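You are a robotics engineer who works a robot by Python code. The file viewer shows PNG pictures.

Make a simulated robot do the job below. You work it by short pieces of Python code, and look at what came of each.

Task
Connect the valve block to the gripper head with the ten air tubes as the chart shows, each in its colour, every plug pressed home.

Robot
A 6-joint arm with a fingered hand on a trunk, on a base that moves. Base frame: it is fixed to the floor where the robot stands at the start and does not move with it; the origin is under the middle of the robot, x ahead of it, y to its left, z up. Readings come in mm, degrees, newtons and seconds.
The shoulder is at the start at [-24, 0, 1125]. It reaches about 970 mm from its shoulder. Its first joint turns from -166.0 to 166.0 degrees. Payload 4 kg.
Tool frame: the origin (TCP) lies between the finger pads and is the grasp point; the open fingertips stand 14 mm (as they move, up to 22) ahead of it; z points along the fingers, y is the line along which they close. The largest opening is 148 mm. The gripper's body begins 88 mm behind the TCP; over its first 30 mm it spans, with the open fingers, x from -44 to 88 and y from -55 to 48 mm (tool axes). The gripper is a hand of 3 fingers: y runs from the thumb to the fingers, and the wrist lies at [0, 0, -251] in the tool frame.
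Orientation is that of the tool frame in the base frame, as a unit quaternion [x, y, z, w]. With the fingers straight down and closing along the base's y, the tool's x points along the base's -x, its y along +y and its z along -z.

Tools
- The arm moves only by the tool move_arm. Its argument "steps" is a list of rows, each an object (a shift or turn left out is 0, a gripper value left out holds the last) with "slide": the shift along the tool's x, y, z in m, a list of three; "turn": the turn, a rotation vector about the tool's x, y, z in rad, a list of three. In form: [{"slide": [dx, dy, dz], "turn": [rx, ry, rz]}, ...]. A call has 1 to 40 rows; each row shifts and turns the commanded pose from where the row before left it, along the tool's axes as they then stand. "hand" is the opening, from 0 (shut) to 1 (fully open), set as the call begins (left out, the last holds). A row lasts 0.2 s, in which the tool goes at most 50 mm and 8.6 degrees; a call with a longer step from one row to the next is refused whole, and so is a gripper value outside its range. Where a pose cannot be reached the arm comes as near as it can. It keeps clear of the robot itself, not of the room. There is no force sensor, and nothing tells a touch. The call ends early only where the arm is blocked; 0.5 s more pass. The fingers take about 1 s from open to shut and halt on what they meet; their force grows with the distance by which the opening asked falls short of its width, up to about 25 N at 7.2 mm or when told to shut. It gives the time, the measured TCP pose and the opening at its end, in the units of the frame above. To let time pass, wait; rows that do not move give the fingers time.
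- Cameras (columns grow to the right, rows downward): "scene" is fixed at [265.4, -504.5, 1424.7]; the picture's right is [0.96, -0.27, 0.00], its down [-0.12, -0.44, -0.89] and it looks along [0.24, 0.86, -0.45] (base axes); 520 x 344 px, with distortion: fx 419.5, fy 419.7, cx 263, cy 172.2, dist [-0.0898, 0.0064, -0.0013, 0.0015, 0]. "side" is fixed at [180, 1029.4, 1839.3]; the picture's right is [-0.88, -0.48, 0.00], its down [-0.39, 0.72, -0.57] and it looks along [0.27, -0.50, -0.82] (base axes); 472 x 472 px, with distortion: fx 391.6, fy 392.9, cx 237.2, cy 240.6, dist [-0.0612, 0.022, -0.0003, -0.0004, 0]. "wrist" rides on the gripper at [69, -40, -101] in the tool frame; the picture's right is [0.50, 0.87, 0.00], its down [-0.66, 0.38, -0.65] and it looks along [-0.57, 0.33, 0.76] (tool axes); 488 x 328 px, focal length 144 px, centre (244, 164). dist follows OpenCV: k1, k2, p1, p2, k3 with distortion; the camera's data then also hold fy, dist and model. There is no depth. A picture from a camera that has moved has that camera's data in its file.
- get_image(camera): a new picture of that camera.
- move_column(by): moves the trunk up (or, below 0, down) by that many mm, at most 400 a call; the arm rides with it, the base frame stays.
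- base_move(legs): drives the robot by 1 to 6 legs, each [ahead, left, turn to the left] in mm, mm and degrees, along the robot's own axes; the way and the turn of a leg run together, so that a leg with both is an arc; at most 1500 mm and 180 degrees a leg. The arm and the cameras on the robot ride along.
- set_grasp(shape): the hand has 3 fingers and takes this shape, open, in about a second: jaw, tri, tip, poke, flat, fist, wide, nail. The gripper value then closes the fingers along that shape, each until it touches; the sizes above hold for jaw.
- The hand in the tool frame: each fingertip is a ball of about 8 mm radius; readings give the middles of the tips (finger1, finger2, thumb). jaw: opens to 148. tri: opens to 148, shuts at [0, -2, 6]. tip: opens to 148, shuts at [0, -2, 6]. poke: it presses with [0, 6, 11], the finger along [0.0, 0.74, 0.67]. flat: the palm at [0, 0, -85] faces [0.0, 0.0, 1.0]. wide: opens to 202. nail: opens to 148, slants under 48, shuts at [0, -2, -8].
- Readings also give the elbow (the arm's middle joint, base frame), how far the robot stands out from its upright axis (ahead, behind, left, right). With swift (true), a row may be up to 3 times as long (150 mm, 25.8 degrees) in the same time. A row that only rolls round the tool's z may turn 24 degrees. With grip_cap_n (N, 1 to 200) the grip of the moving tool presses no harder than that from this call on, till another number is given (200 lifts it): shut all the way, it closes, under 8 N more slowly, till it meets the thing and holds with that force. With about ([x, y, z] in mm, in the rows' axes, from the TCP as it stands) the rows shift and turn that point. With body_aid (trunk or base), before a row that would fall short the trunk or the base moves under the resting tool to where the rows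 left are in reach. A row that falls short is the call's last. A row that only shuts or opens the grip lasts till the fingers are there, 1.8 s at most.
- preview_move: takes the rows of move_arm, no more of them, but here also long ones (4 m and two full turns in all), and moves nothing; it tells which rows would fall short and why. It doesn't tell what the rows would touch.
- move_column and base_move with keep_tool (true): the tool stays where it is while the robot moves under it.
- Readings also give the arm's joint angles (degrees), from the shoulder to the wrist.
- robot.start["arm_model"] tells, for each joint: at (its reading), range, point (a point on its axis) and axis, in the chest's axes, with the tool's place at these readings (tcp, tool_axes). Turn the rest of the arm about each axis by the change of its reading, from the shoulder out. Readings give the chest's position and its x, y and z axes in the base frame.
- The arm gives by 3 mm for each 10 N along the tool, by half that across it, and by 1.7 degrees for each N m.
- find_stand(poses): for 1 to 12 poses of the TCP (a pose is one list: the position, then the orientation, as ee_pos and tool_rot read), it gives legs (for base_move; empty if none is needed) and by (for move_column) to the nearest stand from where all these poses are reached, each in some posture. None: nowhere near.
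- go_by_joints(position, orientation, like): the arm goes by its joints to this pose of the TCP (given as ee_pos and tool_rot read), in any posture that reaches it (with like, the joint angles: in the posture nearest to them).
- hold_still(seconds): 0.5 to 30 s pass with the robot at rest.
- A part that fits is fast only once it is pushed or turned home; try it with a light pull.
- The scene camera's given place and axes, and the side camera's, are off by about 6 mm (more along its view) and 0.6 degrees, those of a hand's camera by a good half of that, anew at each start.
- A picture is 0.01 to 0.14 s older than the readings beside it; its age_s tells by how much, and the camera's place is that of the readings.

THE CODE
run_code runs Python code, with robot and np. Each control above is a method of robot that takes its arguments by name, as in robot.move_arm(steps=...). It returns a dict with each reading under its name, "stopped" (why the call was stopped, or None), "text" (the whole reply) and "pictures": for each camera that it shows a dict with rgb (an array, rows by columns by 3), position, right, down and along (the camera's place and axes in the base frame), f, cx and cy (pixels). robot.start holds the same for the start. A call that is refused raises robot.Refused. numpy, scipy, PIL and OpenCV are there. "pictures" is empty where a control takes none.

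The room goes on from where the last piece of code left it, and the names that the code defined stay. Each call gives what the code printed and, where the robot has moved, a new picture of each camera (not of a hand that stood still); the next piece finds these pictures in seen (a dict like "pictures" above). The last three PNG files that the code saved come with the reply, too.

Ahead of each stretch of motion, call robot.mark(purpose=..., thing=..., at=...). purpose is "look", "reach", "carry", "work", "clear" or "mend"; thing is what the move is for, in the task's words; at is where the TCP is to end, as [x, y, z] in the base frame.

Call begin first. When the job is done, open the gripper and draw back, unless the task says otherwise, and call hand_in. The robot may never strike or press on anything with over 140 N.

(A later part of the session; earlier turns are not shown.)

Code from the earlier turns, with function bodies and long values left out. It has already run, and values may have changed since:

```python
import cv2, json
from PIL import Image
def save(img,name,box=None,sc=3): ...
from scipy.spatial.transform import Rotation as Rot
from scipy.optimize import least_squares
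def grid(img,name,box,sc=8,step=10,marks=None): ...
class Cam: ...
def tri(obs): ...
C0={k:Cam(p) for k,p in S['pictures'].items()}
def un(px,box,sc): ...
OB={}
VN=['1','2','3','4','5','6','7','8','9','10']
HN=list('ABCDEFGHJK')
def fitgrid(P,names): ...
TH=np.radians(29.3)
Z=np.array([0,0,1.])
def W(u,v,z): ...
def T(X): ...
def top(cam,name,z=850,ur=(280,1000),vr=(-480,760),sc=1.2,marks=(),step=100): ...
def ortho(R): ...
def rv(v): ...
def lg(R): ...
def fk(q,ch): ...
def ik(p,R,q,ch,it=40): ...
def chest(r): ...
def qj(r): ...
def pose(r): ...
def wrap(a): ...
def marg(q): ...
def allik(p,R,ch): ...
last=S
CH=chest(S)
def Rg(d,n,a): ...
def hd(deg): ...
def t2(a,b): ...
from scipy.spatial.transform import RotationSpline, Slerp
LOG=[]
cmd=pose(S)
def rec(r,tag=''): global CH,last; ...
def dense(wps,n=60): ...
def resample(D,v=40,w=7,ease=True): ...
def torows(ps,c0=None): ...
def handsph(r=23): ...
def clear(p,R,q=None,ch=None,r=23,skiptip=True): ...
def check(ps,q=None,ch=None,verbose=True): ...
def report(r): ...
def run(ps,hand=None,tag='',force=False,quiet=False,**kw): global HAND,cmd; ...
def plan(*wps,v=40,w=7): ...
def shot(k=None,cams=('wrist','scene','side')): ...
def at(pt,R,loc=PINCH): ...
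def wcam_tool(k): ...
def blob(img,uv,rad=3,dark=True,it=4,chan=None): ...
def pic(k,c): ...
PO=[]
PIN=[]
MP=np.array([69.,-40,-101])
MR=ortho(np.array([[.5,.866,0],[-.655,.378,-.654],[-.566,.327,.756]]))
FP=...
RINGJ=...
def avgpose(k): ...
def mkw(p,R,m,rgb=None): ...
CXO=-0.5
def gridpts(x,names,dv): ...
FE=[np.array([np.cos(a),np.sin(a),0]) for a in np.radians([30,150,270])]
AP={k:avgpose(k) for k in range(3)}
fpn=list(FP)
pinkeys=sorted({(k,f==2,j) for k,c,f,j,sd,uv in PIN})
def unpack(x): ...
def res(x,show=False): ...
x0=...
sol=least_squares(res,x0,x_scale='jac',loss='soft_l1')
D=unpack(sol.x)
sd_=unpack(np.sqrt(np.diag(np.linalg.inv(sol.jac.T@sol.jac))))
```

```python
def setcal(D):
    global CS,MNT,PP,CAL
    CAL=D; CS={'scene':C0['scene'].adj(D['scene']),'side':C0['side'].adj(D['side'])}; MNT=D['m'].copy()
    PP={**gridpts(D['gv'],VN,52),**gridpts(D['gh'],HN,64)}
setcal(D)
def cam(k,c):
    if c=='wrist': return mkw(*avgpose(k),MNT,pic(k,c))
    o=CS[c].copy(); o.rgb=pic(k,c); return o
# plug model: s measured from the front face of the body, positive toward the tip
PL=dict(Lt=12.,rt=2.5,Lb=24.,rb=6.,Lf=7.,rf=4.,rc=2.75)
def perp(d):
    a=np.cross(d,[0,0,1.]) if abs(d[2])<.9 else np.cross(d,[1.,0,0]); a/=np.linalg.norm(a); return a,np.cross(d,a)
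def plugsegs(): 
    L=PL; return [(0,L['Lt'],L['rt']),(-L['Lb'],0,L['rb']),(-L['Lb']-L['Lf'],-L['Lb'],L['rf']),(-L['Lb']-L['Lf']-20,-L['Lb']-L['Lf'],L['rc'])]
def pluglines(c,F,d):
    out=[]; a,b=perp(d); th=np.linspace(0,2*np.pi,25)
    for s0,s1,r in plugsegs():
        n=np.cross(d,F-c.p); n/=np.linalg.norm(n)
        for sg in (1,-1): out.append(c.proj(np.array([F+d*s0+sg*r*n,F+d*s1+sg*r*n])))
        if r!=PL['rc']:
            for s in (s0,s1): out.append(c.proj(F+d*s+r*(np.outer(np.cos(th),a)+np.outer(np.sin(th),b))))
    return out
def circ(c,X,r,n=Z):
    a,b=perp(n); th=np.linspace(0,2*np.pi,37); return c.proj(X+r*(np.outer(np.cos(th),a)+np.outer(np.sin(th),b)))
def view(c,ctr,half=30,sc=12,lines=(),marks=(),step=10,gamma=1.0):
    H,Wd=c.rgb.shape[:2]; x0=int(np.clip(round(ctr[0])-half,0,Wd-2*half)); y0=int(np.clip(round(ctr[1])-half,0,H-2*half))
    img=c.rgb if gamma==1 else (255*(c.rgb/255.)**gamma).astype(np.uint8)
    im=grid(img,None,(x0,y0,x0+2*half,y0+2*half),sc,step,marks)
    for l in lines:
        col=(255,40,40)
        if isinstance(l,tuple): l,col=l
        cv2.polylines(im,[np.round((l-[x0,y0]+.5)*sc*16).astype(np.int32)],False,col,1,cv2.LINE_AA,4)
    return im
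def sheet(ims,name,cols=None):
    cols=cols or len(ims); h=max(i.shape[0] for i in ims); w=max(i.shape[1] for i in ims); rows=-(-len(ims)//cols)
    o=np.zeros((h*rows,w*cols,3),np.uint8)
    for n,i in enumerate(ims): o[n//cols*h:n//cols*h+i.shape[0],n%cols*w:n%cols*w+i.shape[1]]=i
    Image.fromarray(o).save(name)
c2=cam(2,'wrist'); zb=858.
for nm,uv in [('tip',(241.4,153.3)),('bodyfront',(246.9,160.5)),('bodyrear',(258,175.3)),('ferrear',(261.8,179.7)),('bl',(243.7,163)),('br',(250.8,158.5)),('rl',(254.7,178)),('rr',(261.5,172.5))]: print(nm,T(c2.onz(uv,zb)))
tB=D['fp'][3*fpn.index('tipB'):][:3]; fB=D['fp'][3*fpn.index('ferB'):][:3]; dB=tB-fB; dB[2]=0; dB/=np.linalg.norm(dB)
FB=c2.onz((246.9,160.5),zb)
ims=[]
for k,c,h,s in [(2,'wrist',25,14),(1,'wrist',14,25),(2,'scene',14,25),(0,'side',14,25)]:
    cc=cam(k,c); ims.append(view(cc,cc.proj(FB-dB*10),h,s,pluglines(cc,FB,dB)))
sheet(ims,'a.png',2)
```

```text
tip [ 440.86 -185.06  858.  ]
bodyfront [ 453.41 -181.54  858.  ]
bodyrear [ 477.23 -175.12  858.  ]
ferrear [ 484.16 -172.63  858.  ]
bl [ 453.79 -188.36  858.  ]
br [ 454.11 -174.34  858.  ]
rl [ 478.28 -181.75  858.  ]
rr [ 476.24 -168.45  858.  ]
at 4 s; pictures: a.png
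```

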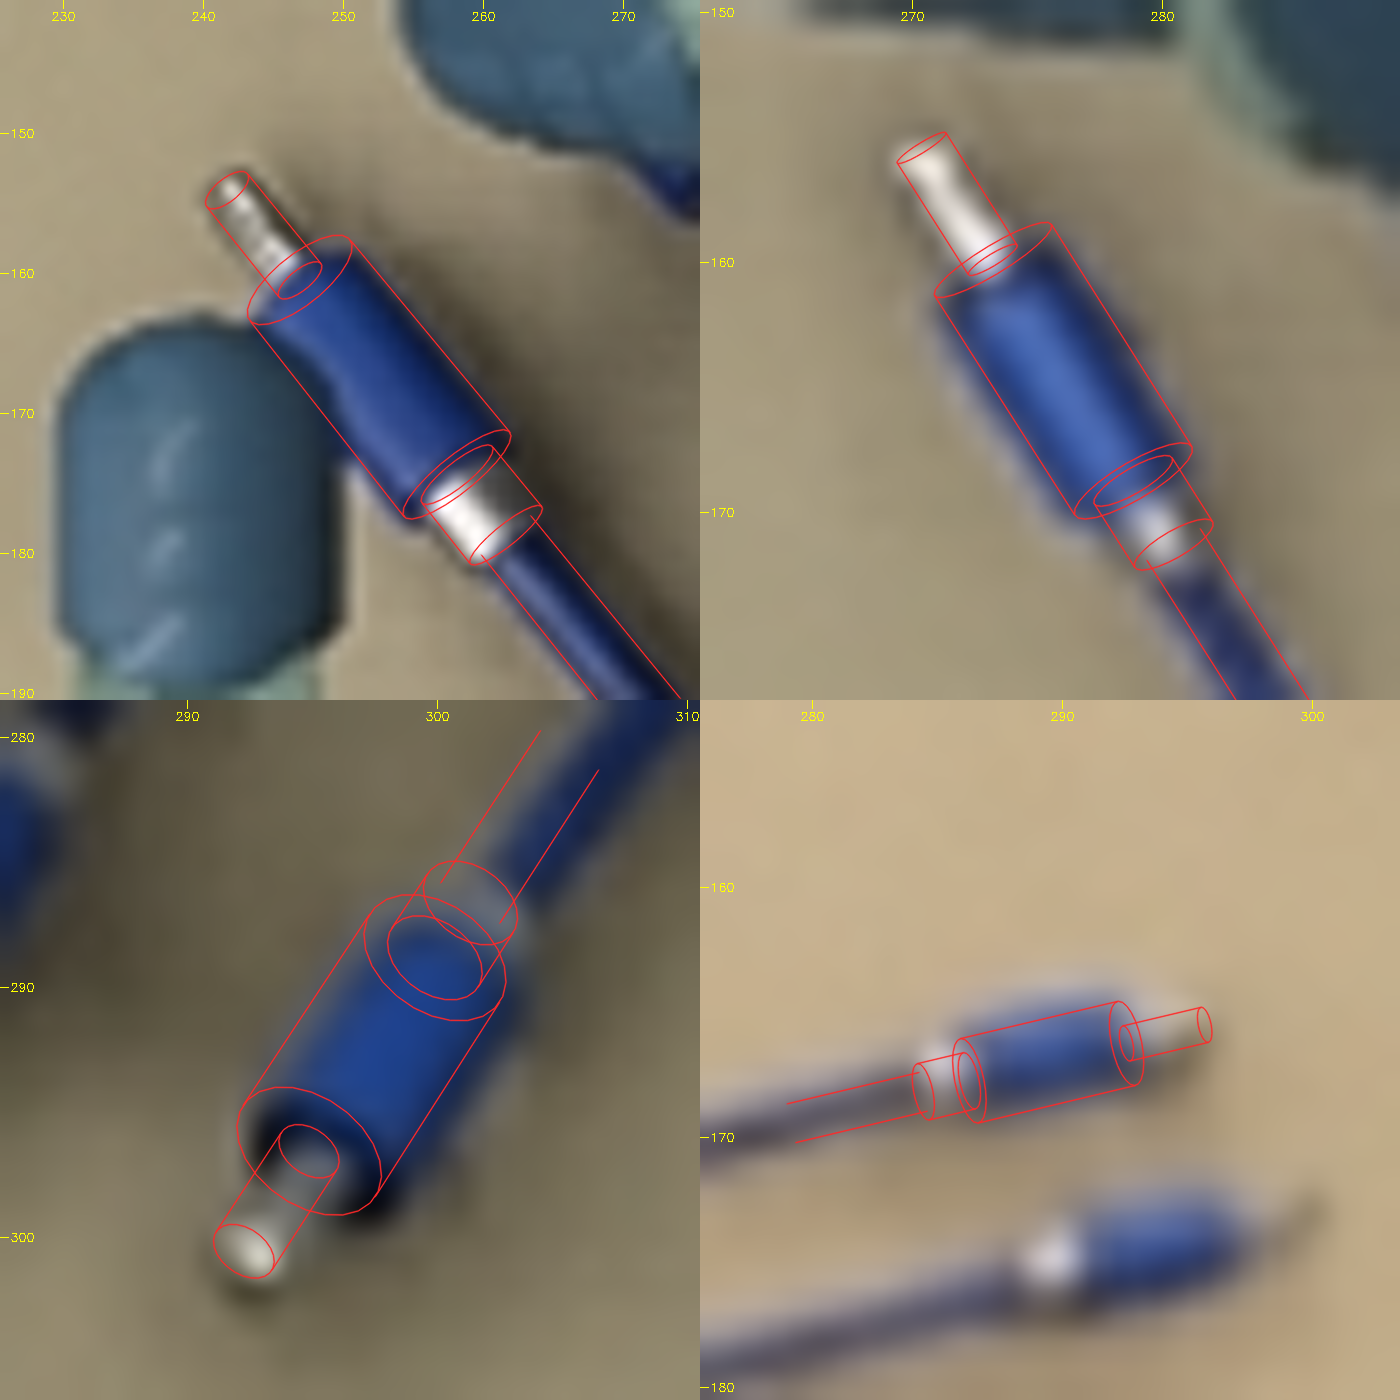

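```python
ZT=850.
BOX={'valve':([650,-43,ZT],[773,237,943]),'head':([448,-64,ZT],[551,256,907]),'plate':([458,-70,ZT],[573,258,863]),'jaws':([400,-60,ZT],[450,252,893]),'table':([333,-1500,780],[1045,1500,ZT]),'wall':([1040,-2000,0],[1200,2000,2500])}
PINCH=np.array([0,7.8,6.])
FA=W(441.1,-144.6,856.3); dA=hd(195.6); RA=Rg(dA,Z,50)
def bias(n=3):
    # mean offset between measured and commanded pose over the last free poses
    return np.mean([avgpose(k)[0]-LOG[k]['cmd'][0] for k in range(len(LOG)) if 'wrist' in LOG[k]['pics'] and not LOG[k].get('touch')][-n:],0)
BI=bias(); print(BI)
tgt=at(FA-17*dA+Z*(850+8+2.2+3-856.3)-BI,RA)
robot.mark(purpose='reach',thing='blue tube, first plug',at=[float(x) for x in tgt[0]])
k=run(plan(tgt,v=20),hand=0.18,tag='down1'); shot()
ims=[]
for c,h,s in [('wrist',50,7),('scene',25,14)]:
    cc=cam(k,c); p,R=avgpose(k); tips=p+np.array(last['fingertips'])@R.T
    ims.append(view(cc,cc.proj(FA-dA*10),h,s,pluglines(cc,FA,dA)+[(circ(cc,t,8,(t-cc.p)/np.linalg.norm(t-cc.p)),(0,255,0)) for t in tips]))
sheet(ims,'a.png',2); print(T(tips))
```

```text
[ 0.39  0.2  -0.92]
rows 2 ik True margin 12 maxdq 2 min|j5| 101 clear 14 head:fing q [-20.  64.  54. -21. 101. -19.]
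t=4.7 stop: None TCP(uvz) [ 457.94 -138.64  872.8 ] err(uvz) [ 1.67  1.59 -1.61] rot [-0.03  0.07  0.07] w 26.9 [[17.4, 9.4, 5.5], [-17.9, 9.9, 6.3], [0.4, -21.1, 5.4]] q [-21.  65.  54. -21. 102. -19.]
[[ 454.38 -122.2   861.83]
 [ 463.63 -156.27  860.94]
 [ 440.2  -143.83  885.29]]
at 5 s; pictures: scene, wrist, side, a.png
```

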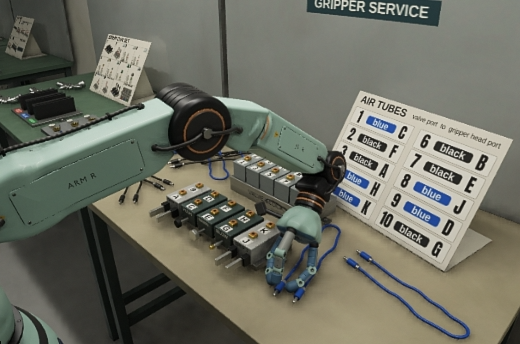

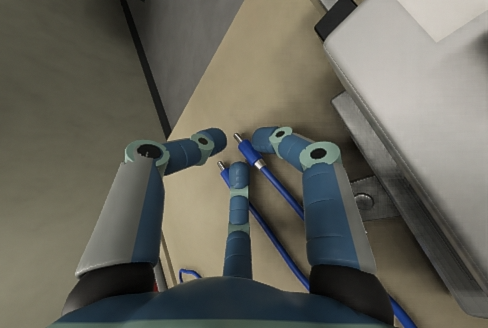

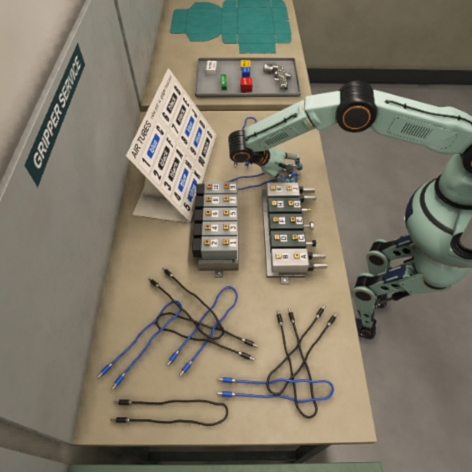

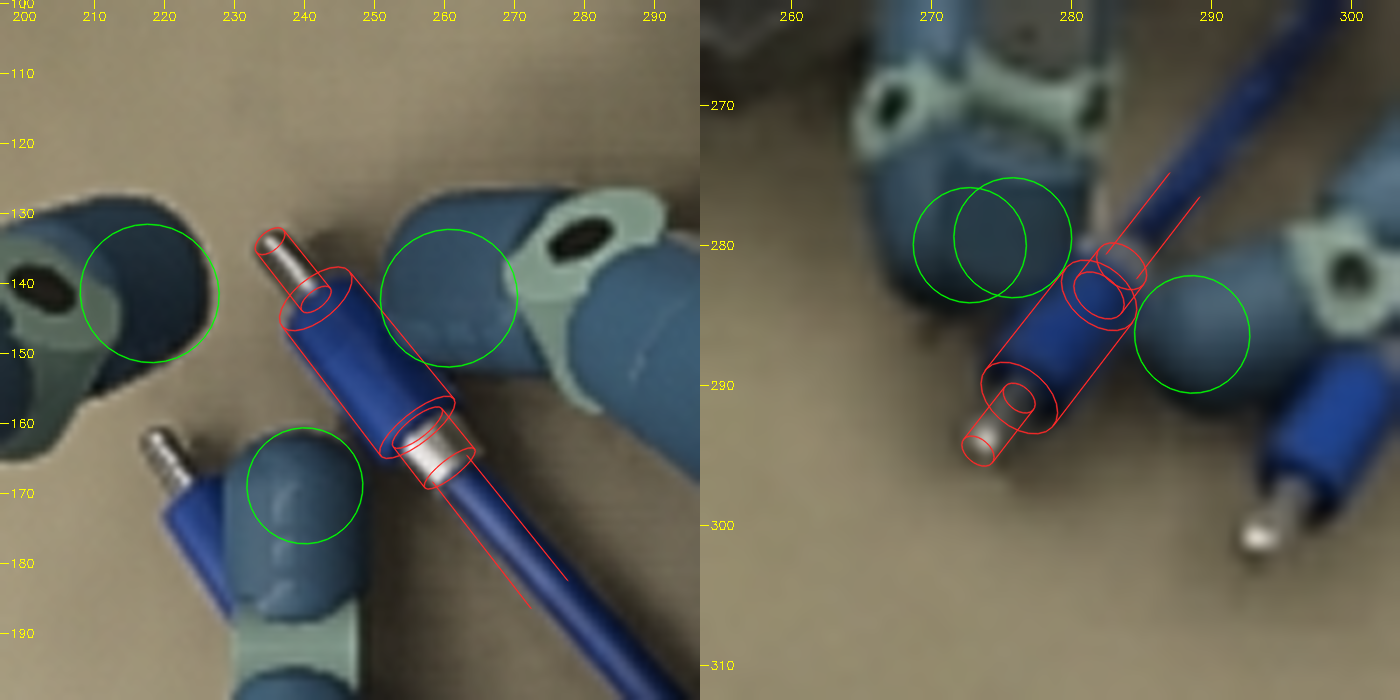

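```python
def gview(k,F,d,name='a.png',extra=()):
    ims=[]; p,R=avgpose(k); tips=p+np.array(LOG[k]['r']['fingertips'])@R.T
    for c,h,s in [('wrist',50,7),('scene',25,14)]:
        cc=cam(k,c)
        ims.append(view(cc,cc.proj(F-d*8),h,s,pluglines(cc,F,d)+[(circ(cc,t,8,(t-cc.p)/np.linalg.norm(t-cc.p)),(0,255,0)) for t in tips]+[(circ(cc,PP[n],7.2),(0,255,255)) for n in extra]))
    sheet(ims,name,2); print('tips',T(tips).tolist().__repr__()[:0],T(tips).ravel(),'avg err',T(p-LOG[k]['cmd'][0]))
tgt=(cmd[0]+W(-.8,-.6,-5),cmd[1])
k=run(plan(tgt,v=5),tag='down2'); shot(); LOG[k]['touch']=True
gview(k,FA,dA)
```

```text
rows 2 ik True margin 14 maxdq 1 min|j5| 101 clear 13 head:fing q [-20.  65.  54. -21. 101. -19.]
t=5.7 stop: None TCP(uvz) [ 456.97 -140.97  870.6 ] err(uvz) [ 1.51 -0.14  1.19] rot [-0.19 -0.06  0.16] w 26.9 [[18.7, 9.0, 5.3], [-17.9, 9.9, 6.3], [-0.6, -21.4, 6.2]] q [-20.  65.  54. -21. 101. -18.]
tips  [ 453.11 -122.49  859.15  462.86 -157.77  857.91  438.81 -146.5   881.87] avg err [ 1.03 -0.1   0.08]
at 6 s; pictures: scene, wrist, side, a.png
```

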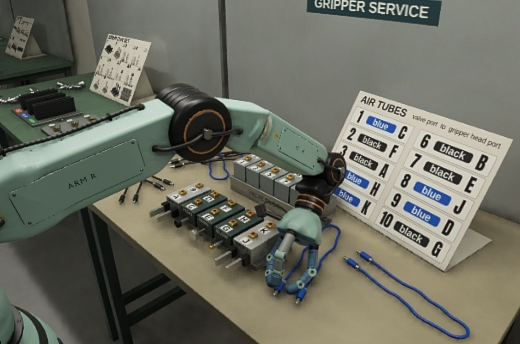

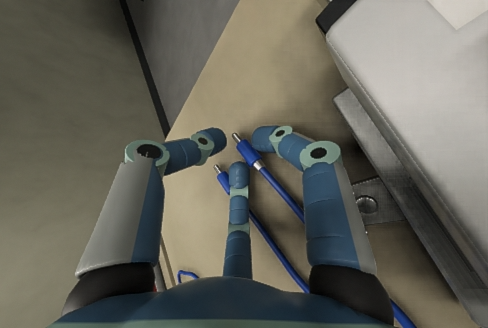

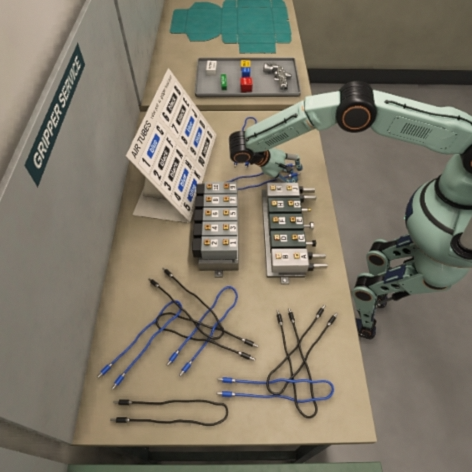

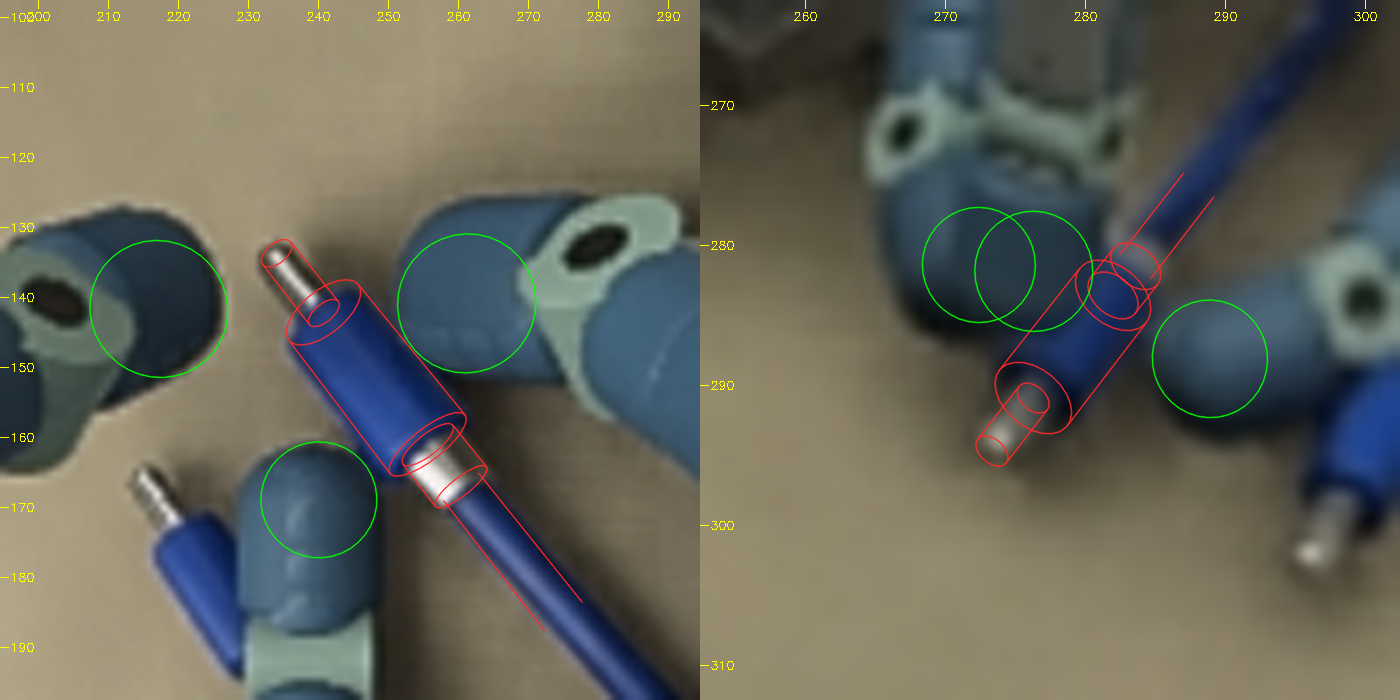

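```python
tgt=(cmd[0]+W(0,0,-.8),cmd[1])
k=run([tgt]*4,hand=0.0,tag='close'); shot(); LOG[k]['touch']=True
gview(k,FA,dA)
```

```text
rows 4 ik True margin 14 maxdq 0 min|j5| 101 clear 13 head:fing q [-20.  65.  54. -21. 101. -19.]
t=8.6 stop: None TCP(uvz) [ 455.37 -139.95  869.  ] err(uvz) [-0.1   0.88  0.39] rot [-0.13 -0.14  0.14] w 5.0 [[9.5, 0.6, 4.8], [-10.0, 3.9, 4.1], [0.8, -3.7, 2.5]] q [-20.  65.  54. -21. 101. -18.]
tips  [ 449.93 -131.98  864.59  457.77 -150.03  862.53  451.31 -140.63  869.37] avg err [ 0.2   0.6  -0.47]
at 9 s; pictures: scene, wrist, side, a.png
```

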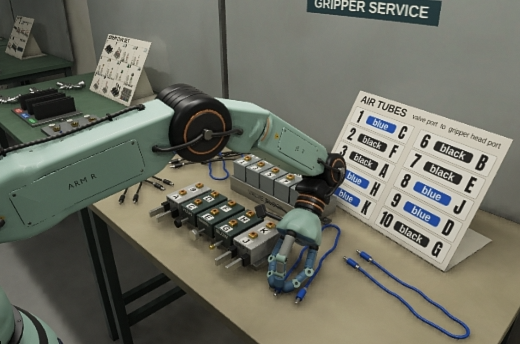

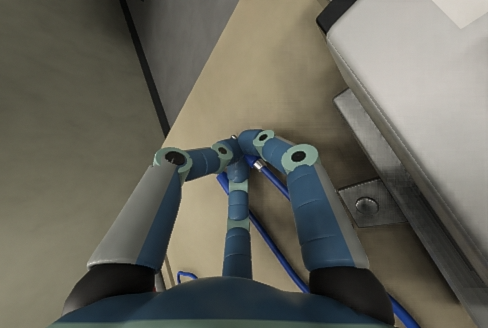

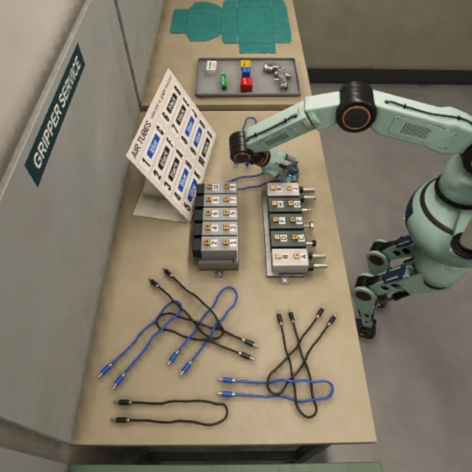

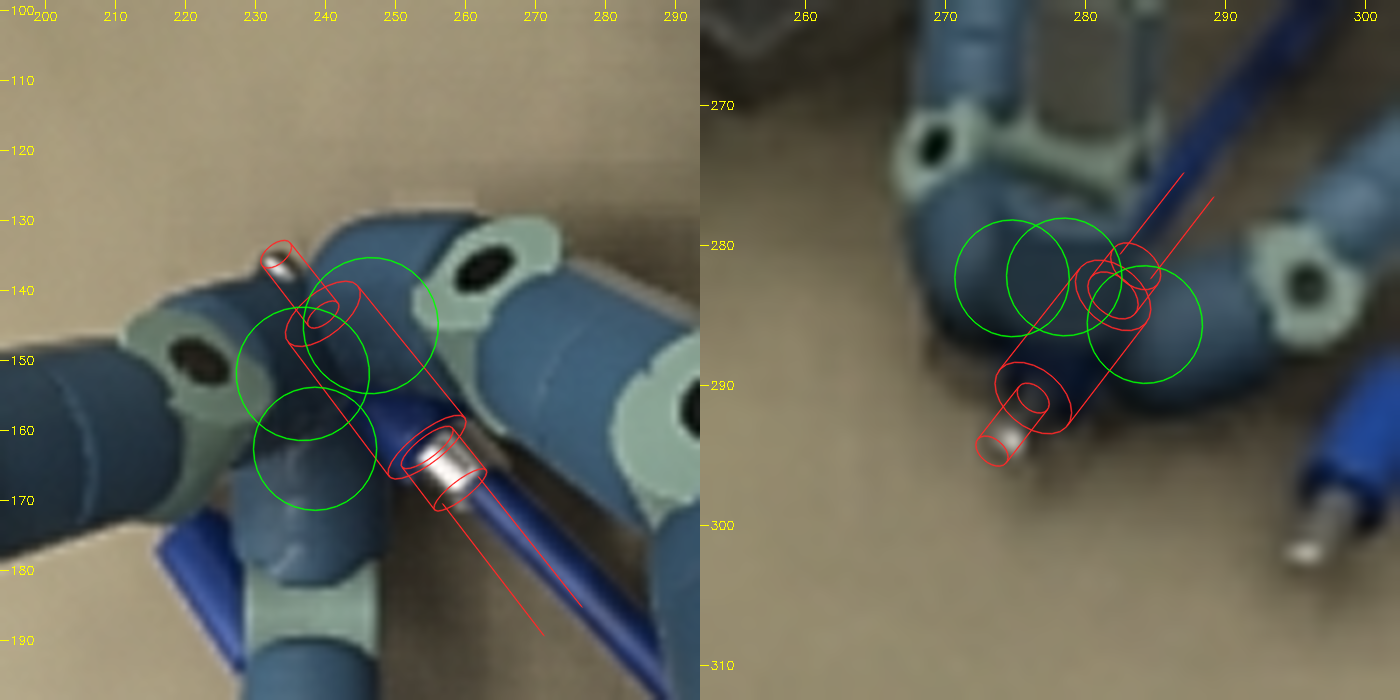

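```python
robot.mark(purpose='mend',thing='blue tube, first plug',at=[float(x) for x in cmd[0]])
k=run([cmd]*3,hand=0.165,tag='reopen'); shot(); LOG[k]['touch']=True
gview(k,FA,dA,'b.png')
tgt=(cmd[0]+W(0,0,-1.2),cmd[1])
k=run([tgt]*4,hand=11/148,tag='pinch'); shot(); LOG[k]['touch']=True
gview(k,FA,dA)
```

```text
rows 3 ik True margin 14 maxdq 0 min|j5| 101 clear 13 head:fing q [-20.  65.  54. -21. 101. -18.]
t=10.2 stop: None TCP(uvz) [ 456.23 -140.66  870.7 ] err(uvz) [0.76 0.17 2.09] rot [-0.19 -0.06  0.16] w 23.4 [[18.4, 8.6, 5.8], [-16.6, 9.0, 5.7], [0.3, -20.1, 5.8]] q [-20.  65.  54. -21. 101. -18.]
tips  [ 451.99 -122.59  859.27  461.81 -156.18  859.1   439.11 -144.98  881.27] avg err [0.46 0.26 1.01]
rows 4 ik True margin 14 maxdq 0 min|j5| 101 clear 13 head:fing q [-20.  65.  54. -21. 101. -18.]
t=11.6 stop: None TCP(uvz) [ 456.32 -140.49  866.  ] err(uvz) [ 0.86  0.34 -1.41] rot [-0.19 -0.06  0.16] w 13.3 [[12.0, 4.3, 3.9], [-11.1, 2.9, 3.8], [-0.2, -7.6, 2.2]] q [-20.  65.  54. -21. 101. -18.]
tips  [ 452.27 -129.68  860.66  457.72 -152.14  861.84  449.44 -143.12  870.88] avg err [ 0.25 -0.33 -0.93]
at 12 s; pictures: scene, wrist, side, b.png, a.png
```

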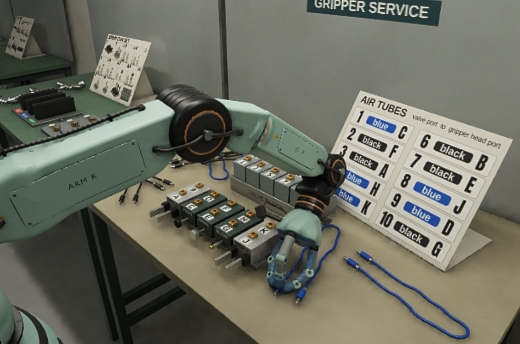

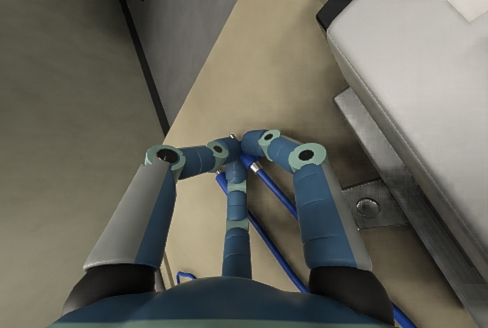

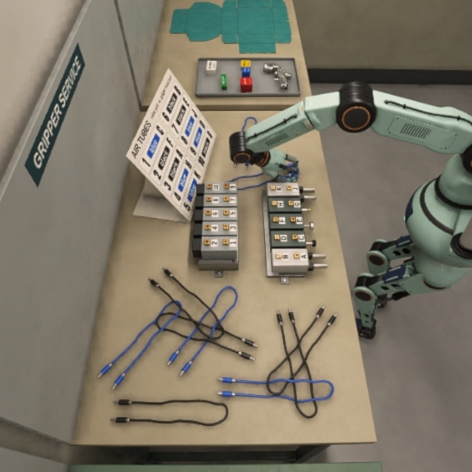

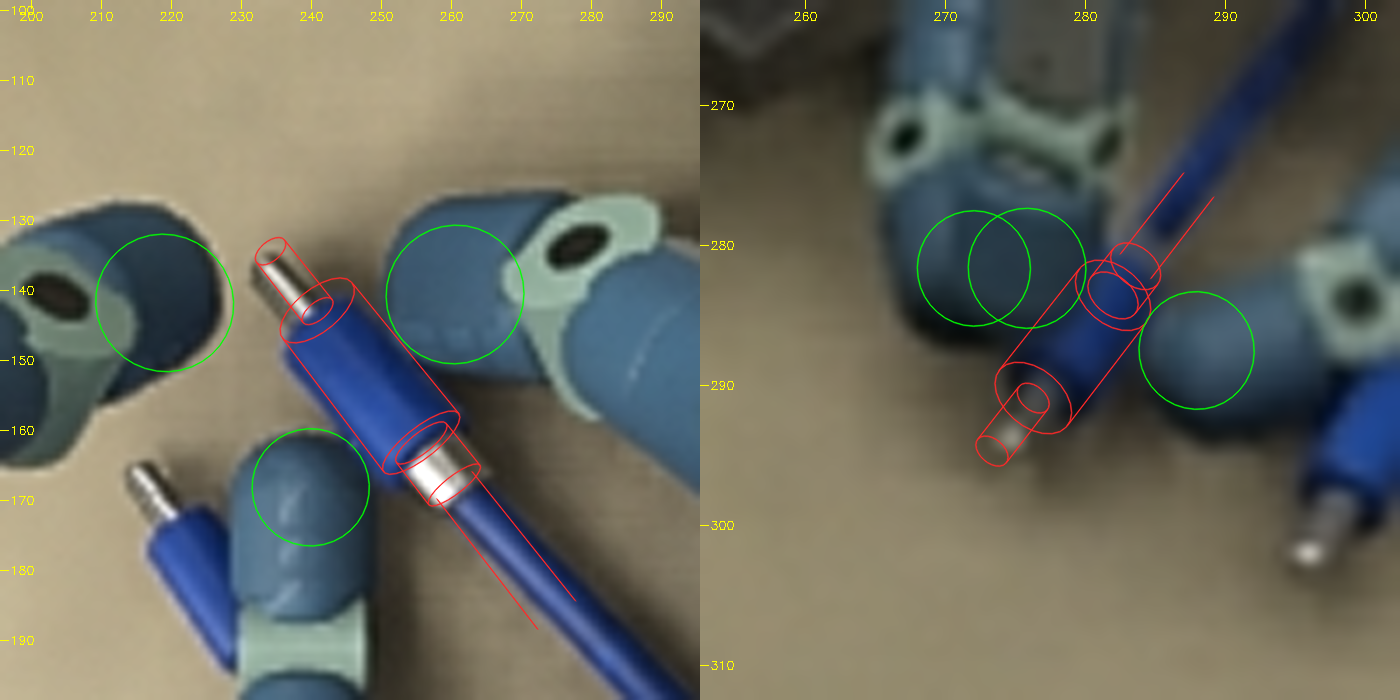

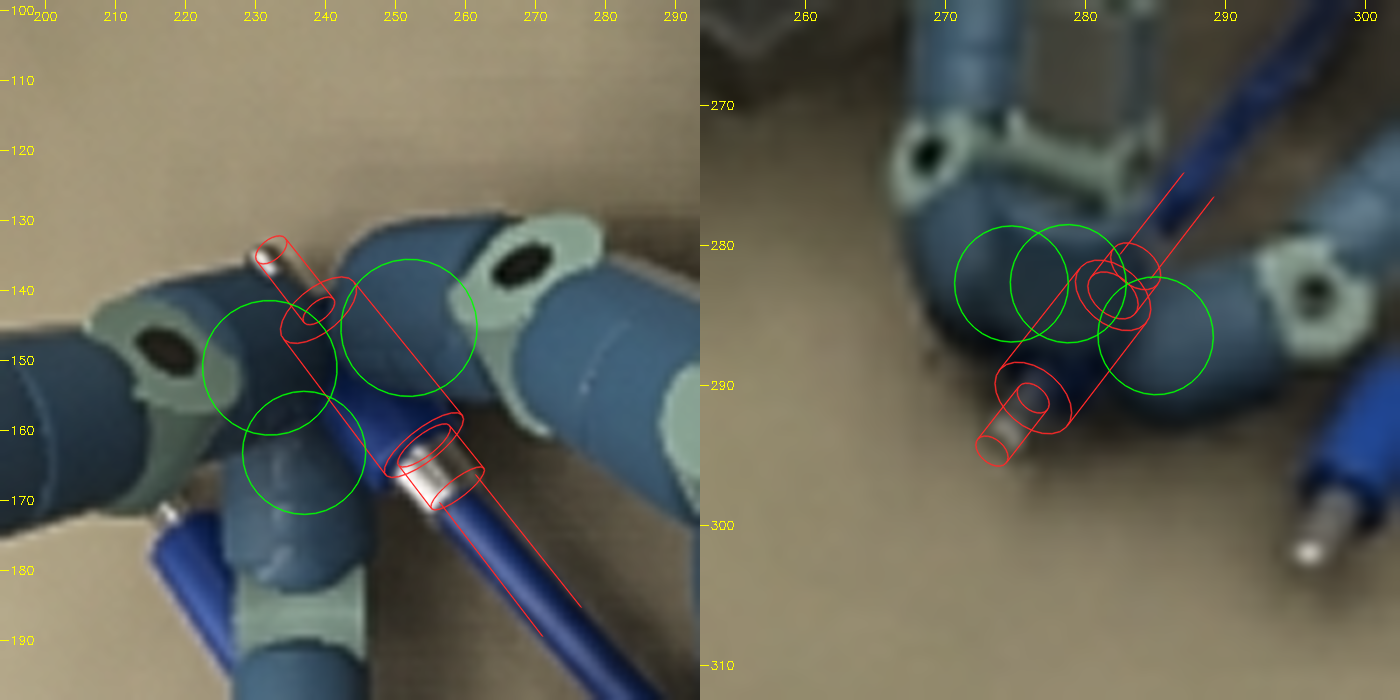

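```python
tgt=(cmd[0]+W(0,0,15),cmd[1])
robot.mark(purpose='carry',thing='blue tube, first plug',at=[float(x) for x in tgt[0]])
k=run(plan(tgt,v=6),tag='lift'); shot()
gview(k,FA+Z*15,dA)
```

```text
rows 5 ik True margin 13 maxdq 1 min|j5| 101 clear 13 head:fing q [-20.  63.  55. -21. 102. -19.]
t=13.1 stop: None TCP(uvz) [ 456.23 -141.47  882.1 ] err(uvz) [ 0.77 -0.64 -0.31] rot [-0.13 -0.14  0.14] w 12.7 [[12.0, 4.3, 3.9], [-11.6, 3.7, 5.3], [-0.3, -8.6, 2.7]] q [-20.  64.  55. -21. 102. -19.]
tips  [ 452.8  -129.9   875.5   457.79 -153.02  875.09  449.02 -143.73  886.16] avg err [ 0.79 -0.56 -1.09]
at 13 s; pictures: scene, wrist, side, a.png
```

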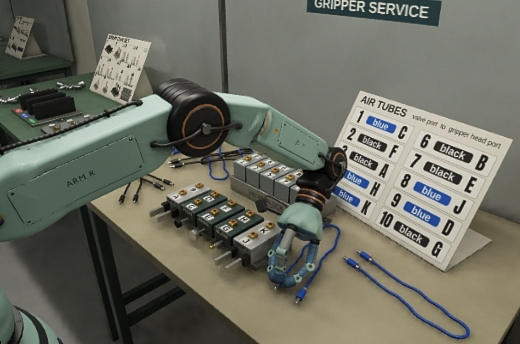

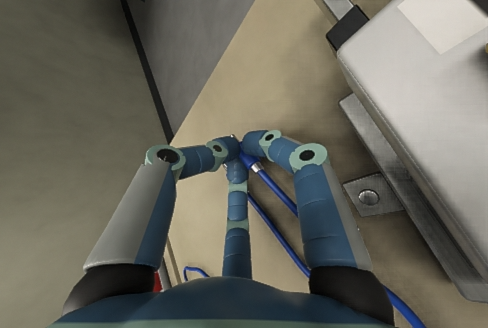

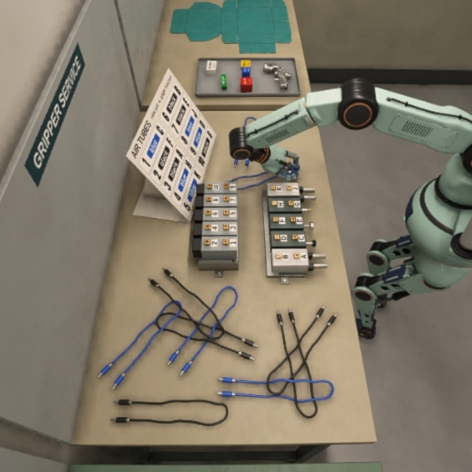

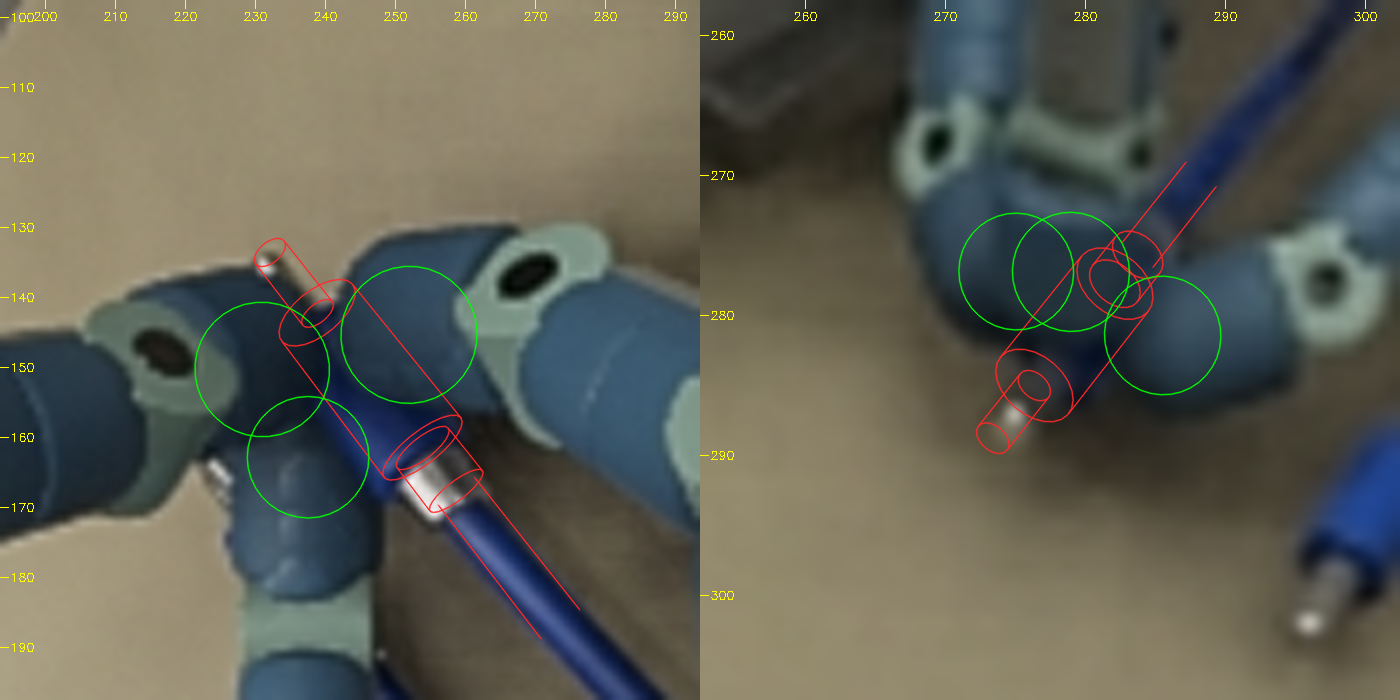

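```python
p,R=avgpose(k); Ft=R.T@(FA+Z*15+W(1.3,-.6,0)-p); dt=R.T@dA; Ft[0]=0; dt[0]=0; dt/=np.linalg.norm(dt); print(Ft,dt)
def Rins(lean,dt):
    # tool rotation that points the held plug straight down, hand leaning toward heading `lean`
    nt=np.cross(np.array([1.,0,0]),dt); nt/=np.linalg.norm(nt); xt=np.cross(dt,nt)
    n=hd(lean); return np.stack([-Z,n,np.cross(-Z,n)],1)@np.stack([dt,nt,xt],1).T
def over(port,h,lean,Ft,dt):
    # tip end h mm above the port top
    R=Rins(lean,dt); return (PP[port]+Z*(h+PL['Lt'])-R@Ft-BI,R)
BI=bias(4); print(T(BI))
for lean in (160,170,180,190,200,210):
    g=over('4',30,lean,Ft,dt); print(lean,[q.round() for q in allik(*g,CH)][:1])
g=over('4',35,180,Ft,dt)
mid=lambda a,b,s: Slerp([0,1],Rot.from_matrix([a,b]))(s).as_matrix()
ps=plan((cmd[0]+W(5,0,70),mid(cmd[1],g[1],.1)),(W(590,-30,1035),mid(cmd[1],g[1],.55)),(g[0]+W(-25,-30,20),mid(cmd[1],g[1],.95)),g)
check(ps); print(robot.preview_move(steps=torows(ps))['text'])
```

```text
[ 0.   -1.58 17.45] [ 0.   -0.64  0.77]
[ 0.65  0.2  -1.24]
160 [array([-48.,  44.,  70., -51.,  37.,  73.])]
170 [array([-46.,  42.,  75., -48.,  28.,  62.])]
180 [array([-43.,  40.,  78., -38.,  21.,  44.])]
190 [array([-40.,  39.,  79., -15.,  16.,  12.])]
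200 [array([-37.,  40.,  78.,  14.,  18., -25.])]
210 [array([-35.,  41.,  75.,  31.,  24., -51.])]
rows 16 ik True margin 15 maxdq 12 min|j5| 21 clear 25 head:fing q [-43.  40.  78. -37.  21.  43.]
every row is in reach
fingertips at the last pose, as now bent (base frame): [[562.0, 498.0, 1012.0], [573.0, 479.0, 1012.0], [559.0, 483.0, 1005.0]]
at 13 s; pictures: scene, wrist, side
```

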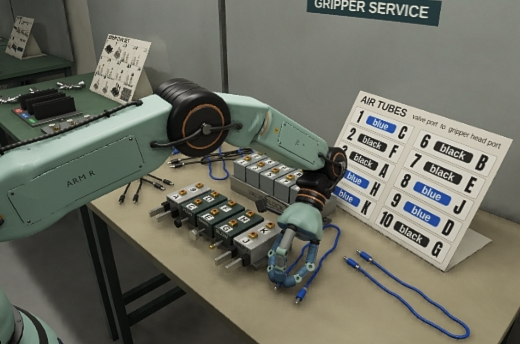

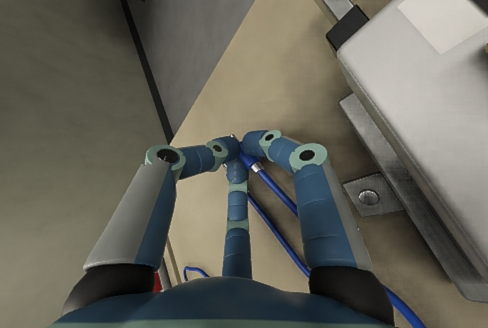

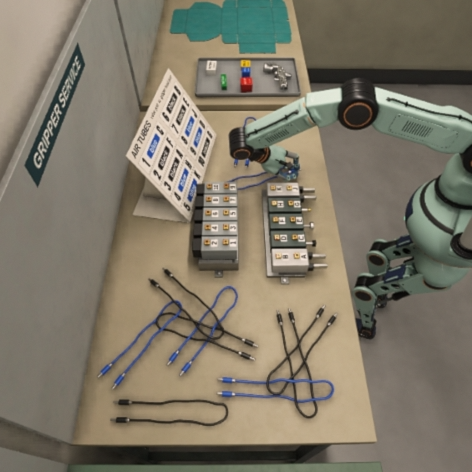

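```python
robot.mark(purpose='carry',thing='blue tube, plug to valve port 4',at=[float(x) for x in g[0]])
k=run(ps[:10],tag='carry'); shot(); rest=ps[10:]
p,R=avgpose(k); gview(k,p+R@Ft,R@dt)
save(pic(k,'scene'),'b.png'); save(pic(k,'wrist'),'c.png')
```

```text
rows 10 ik True margin 15 maxdq 8 min|j5| 54 clear 25 head:fing q [-31.  33.  76.  -7.  54.  -0.]
t=15.7 stop: None TCP(uvz) [ 625.23   10.92 1033.4 ] err(uvz) [ 1.13  0.59 -1.5 ] rot [0.08 0.05 0.07] w 9.9 [[12.5, 6.7, 5.4], [-11.4, 6.5, 6.5], [0.3, -13.0, 5.7]] q [-31.  33.  75.  -7.  54.   0.]
tips  [ 631.84   24.   1028.42  633.88    0.16 1028.46  613.68   10.03 1024.94] avg err [ 1.2   0.77 -1.86]
at 16 s; pictures: scene, wrist, side, a.png, b.png, c.png
```

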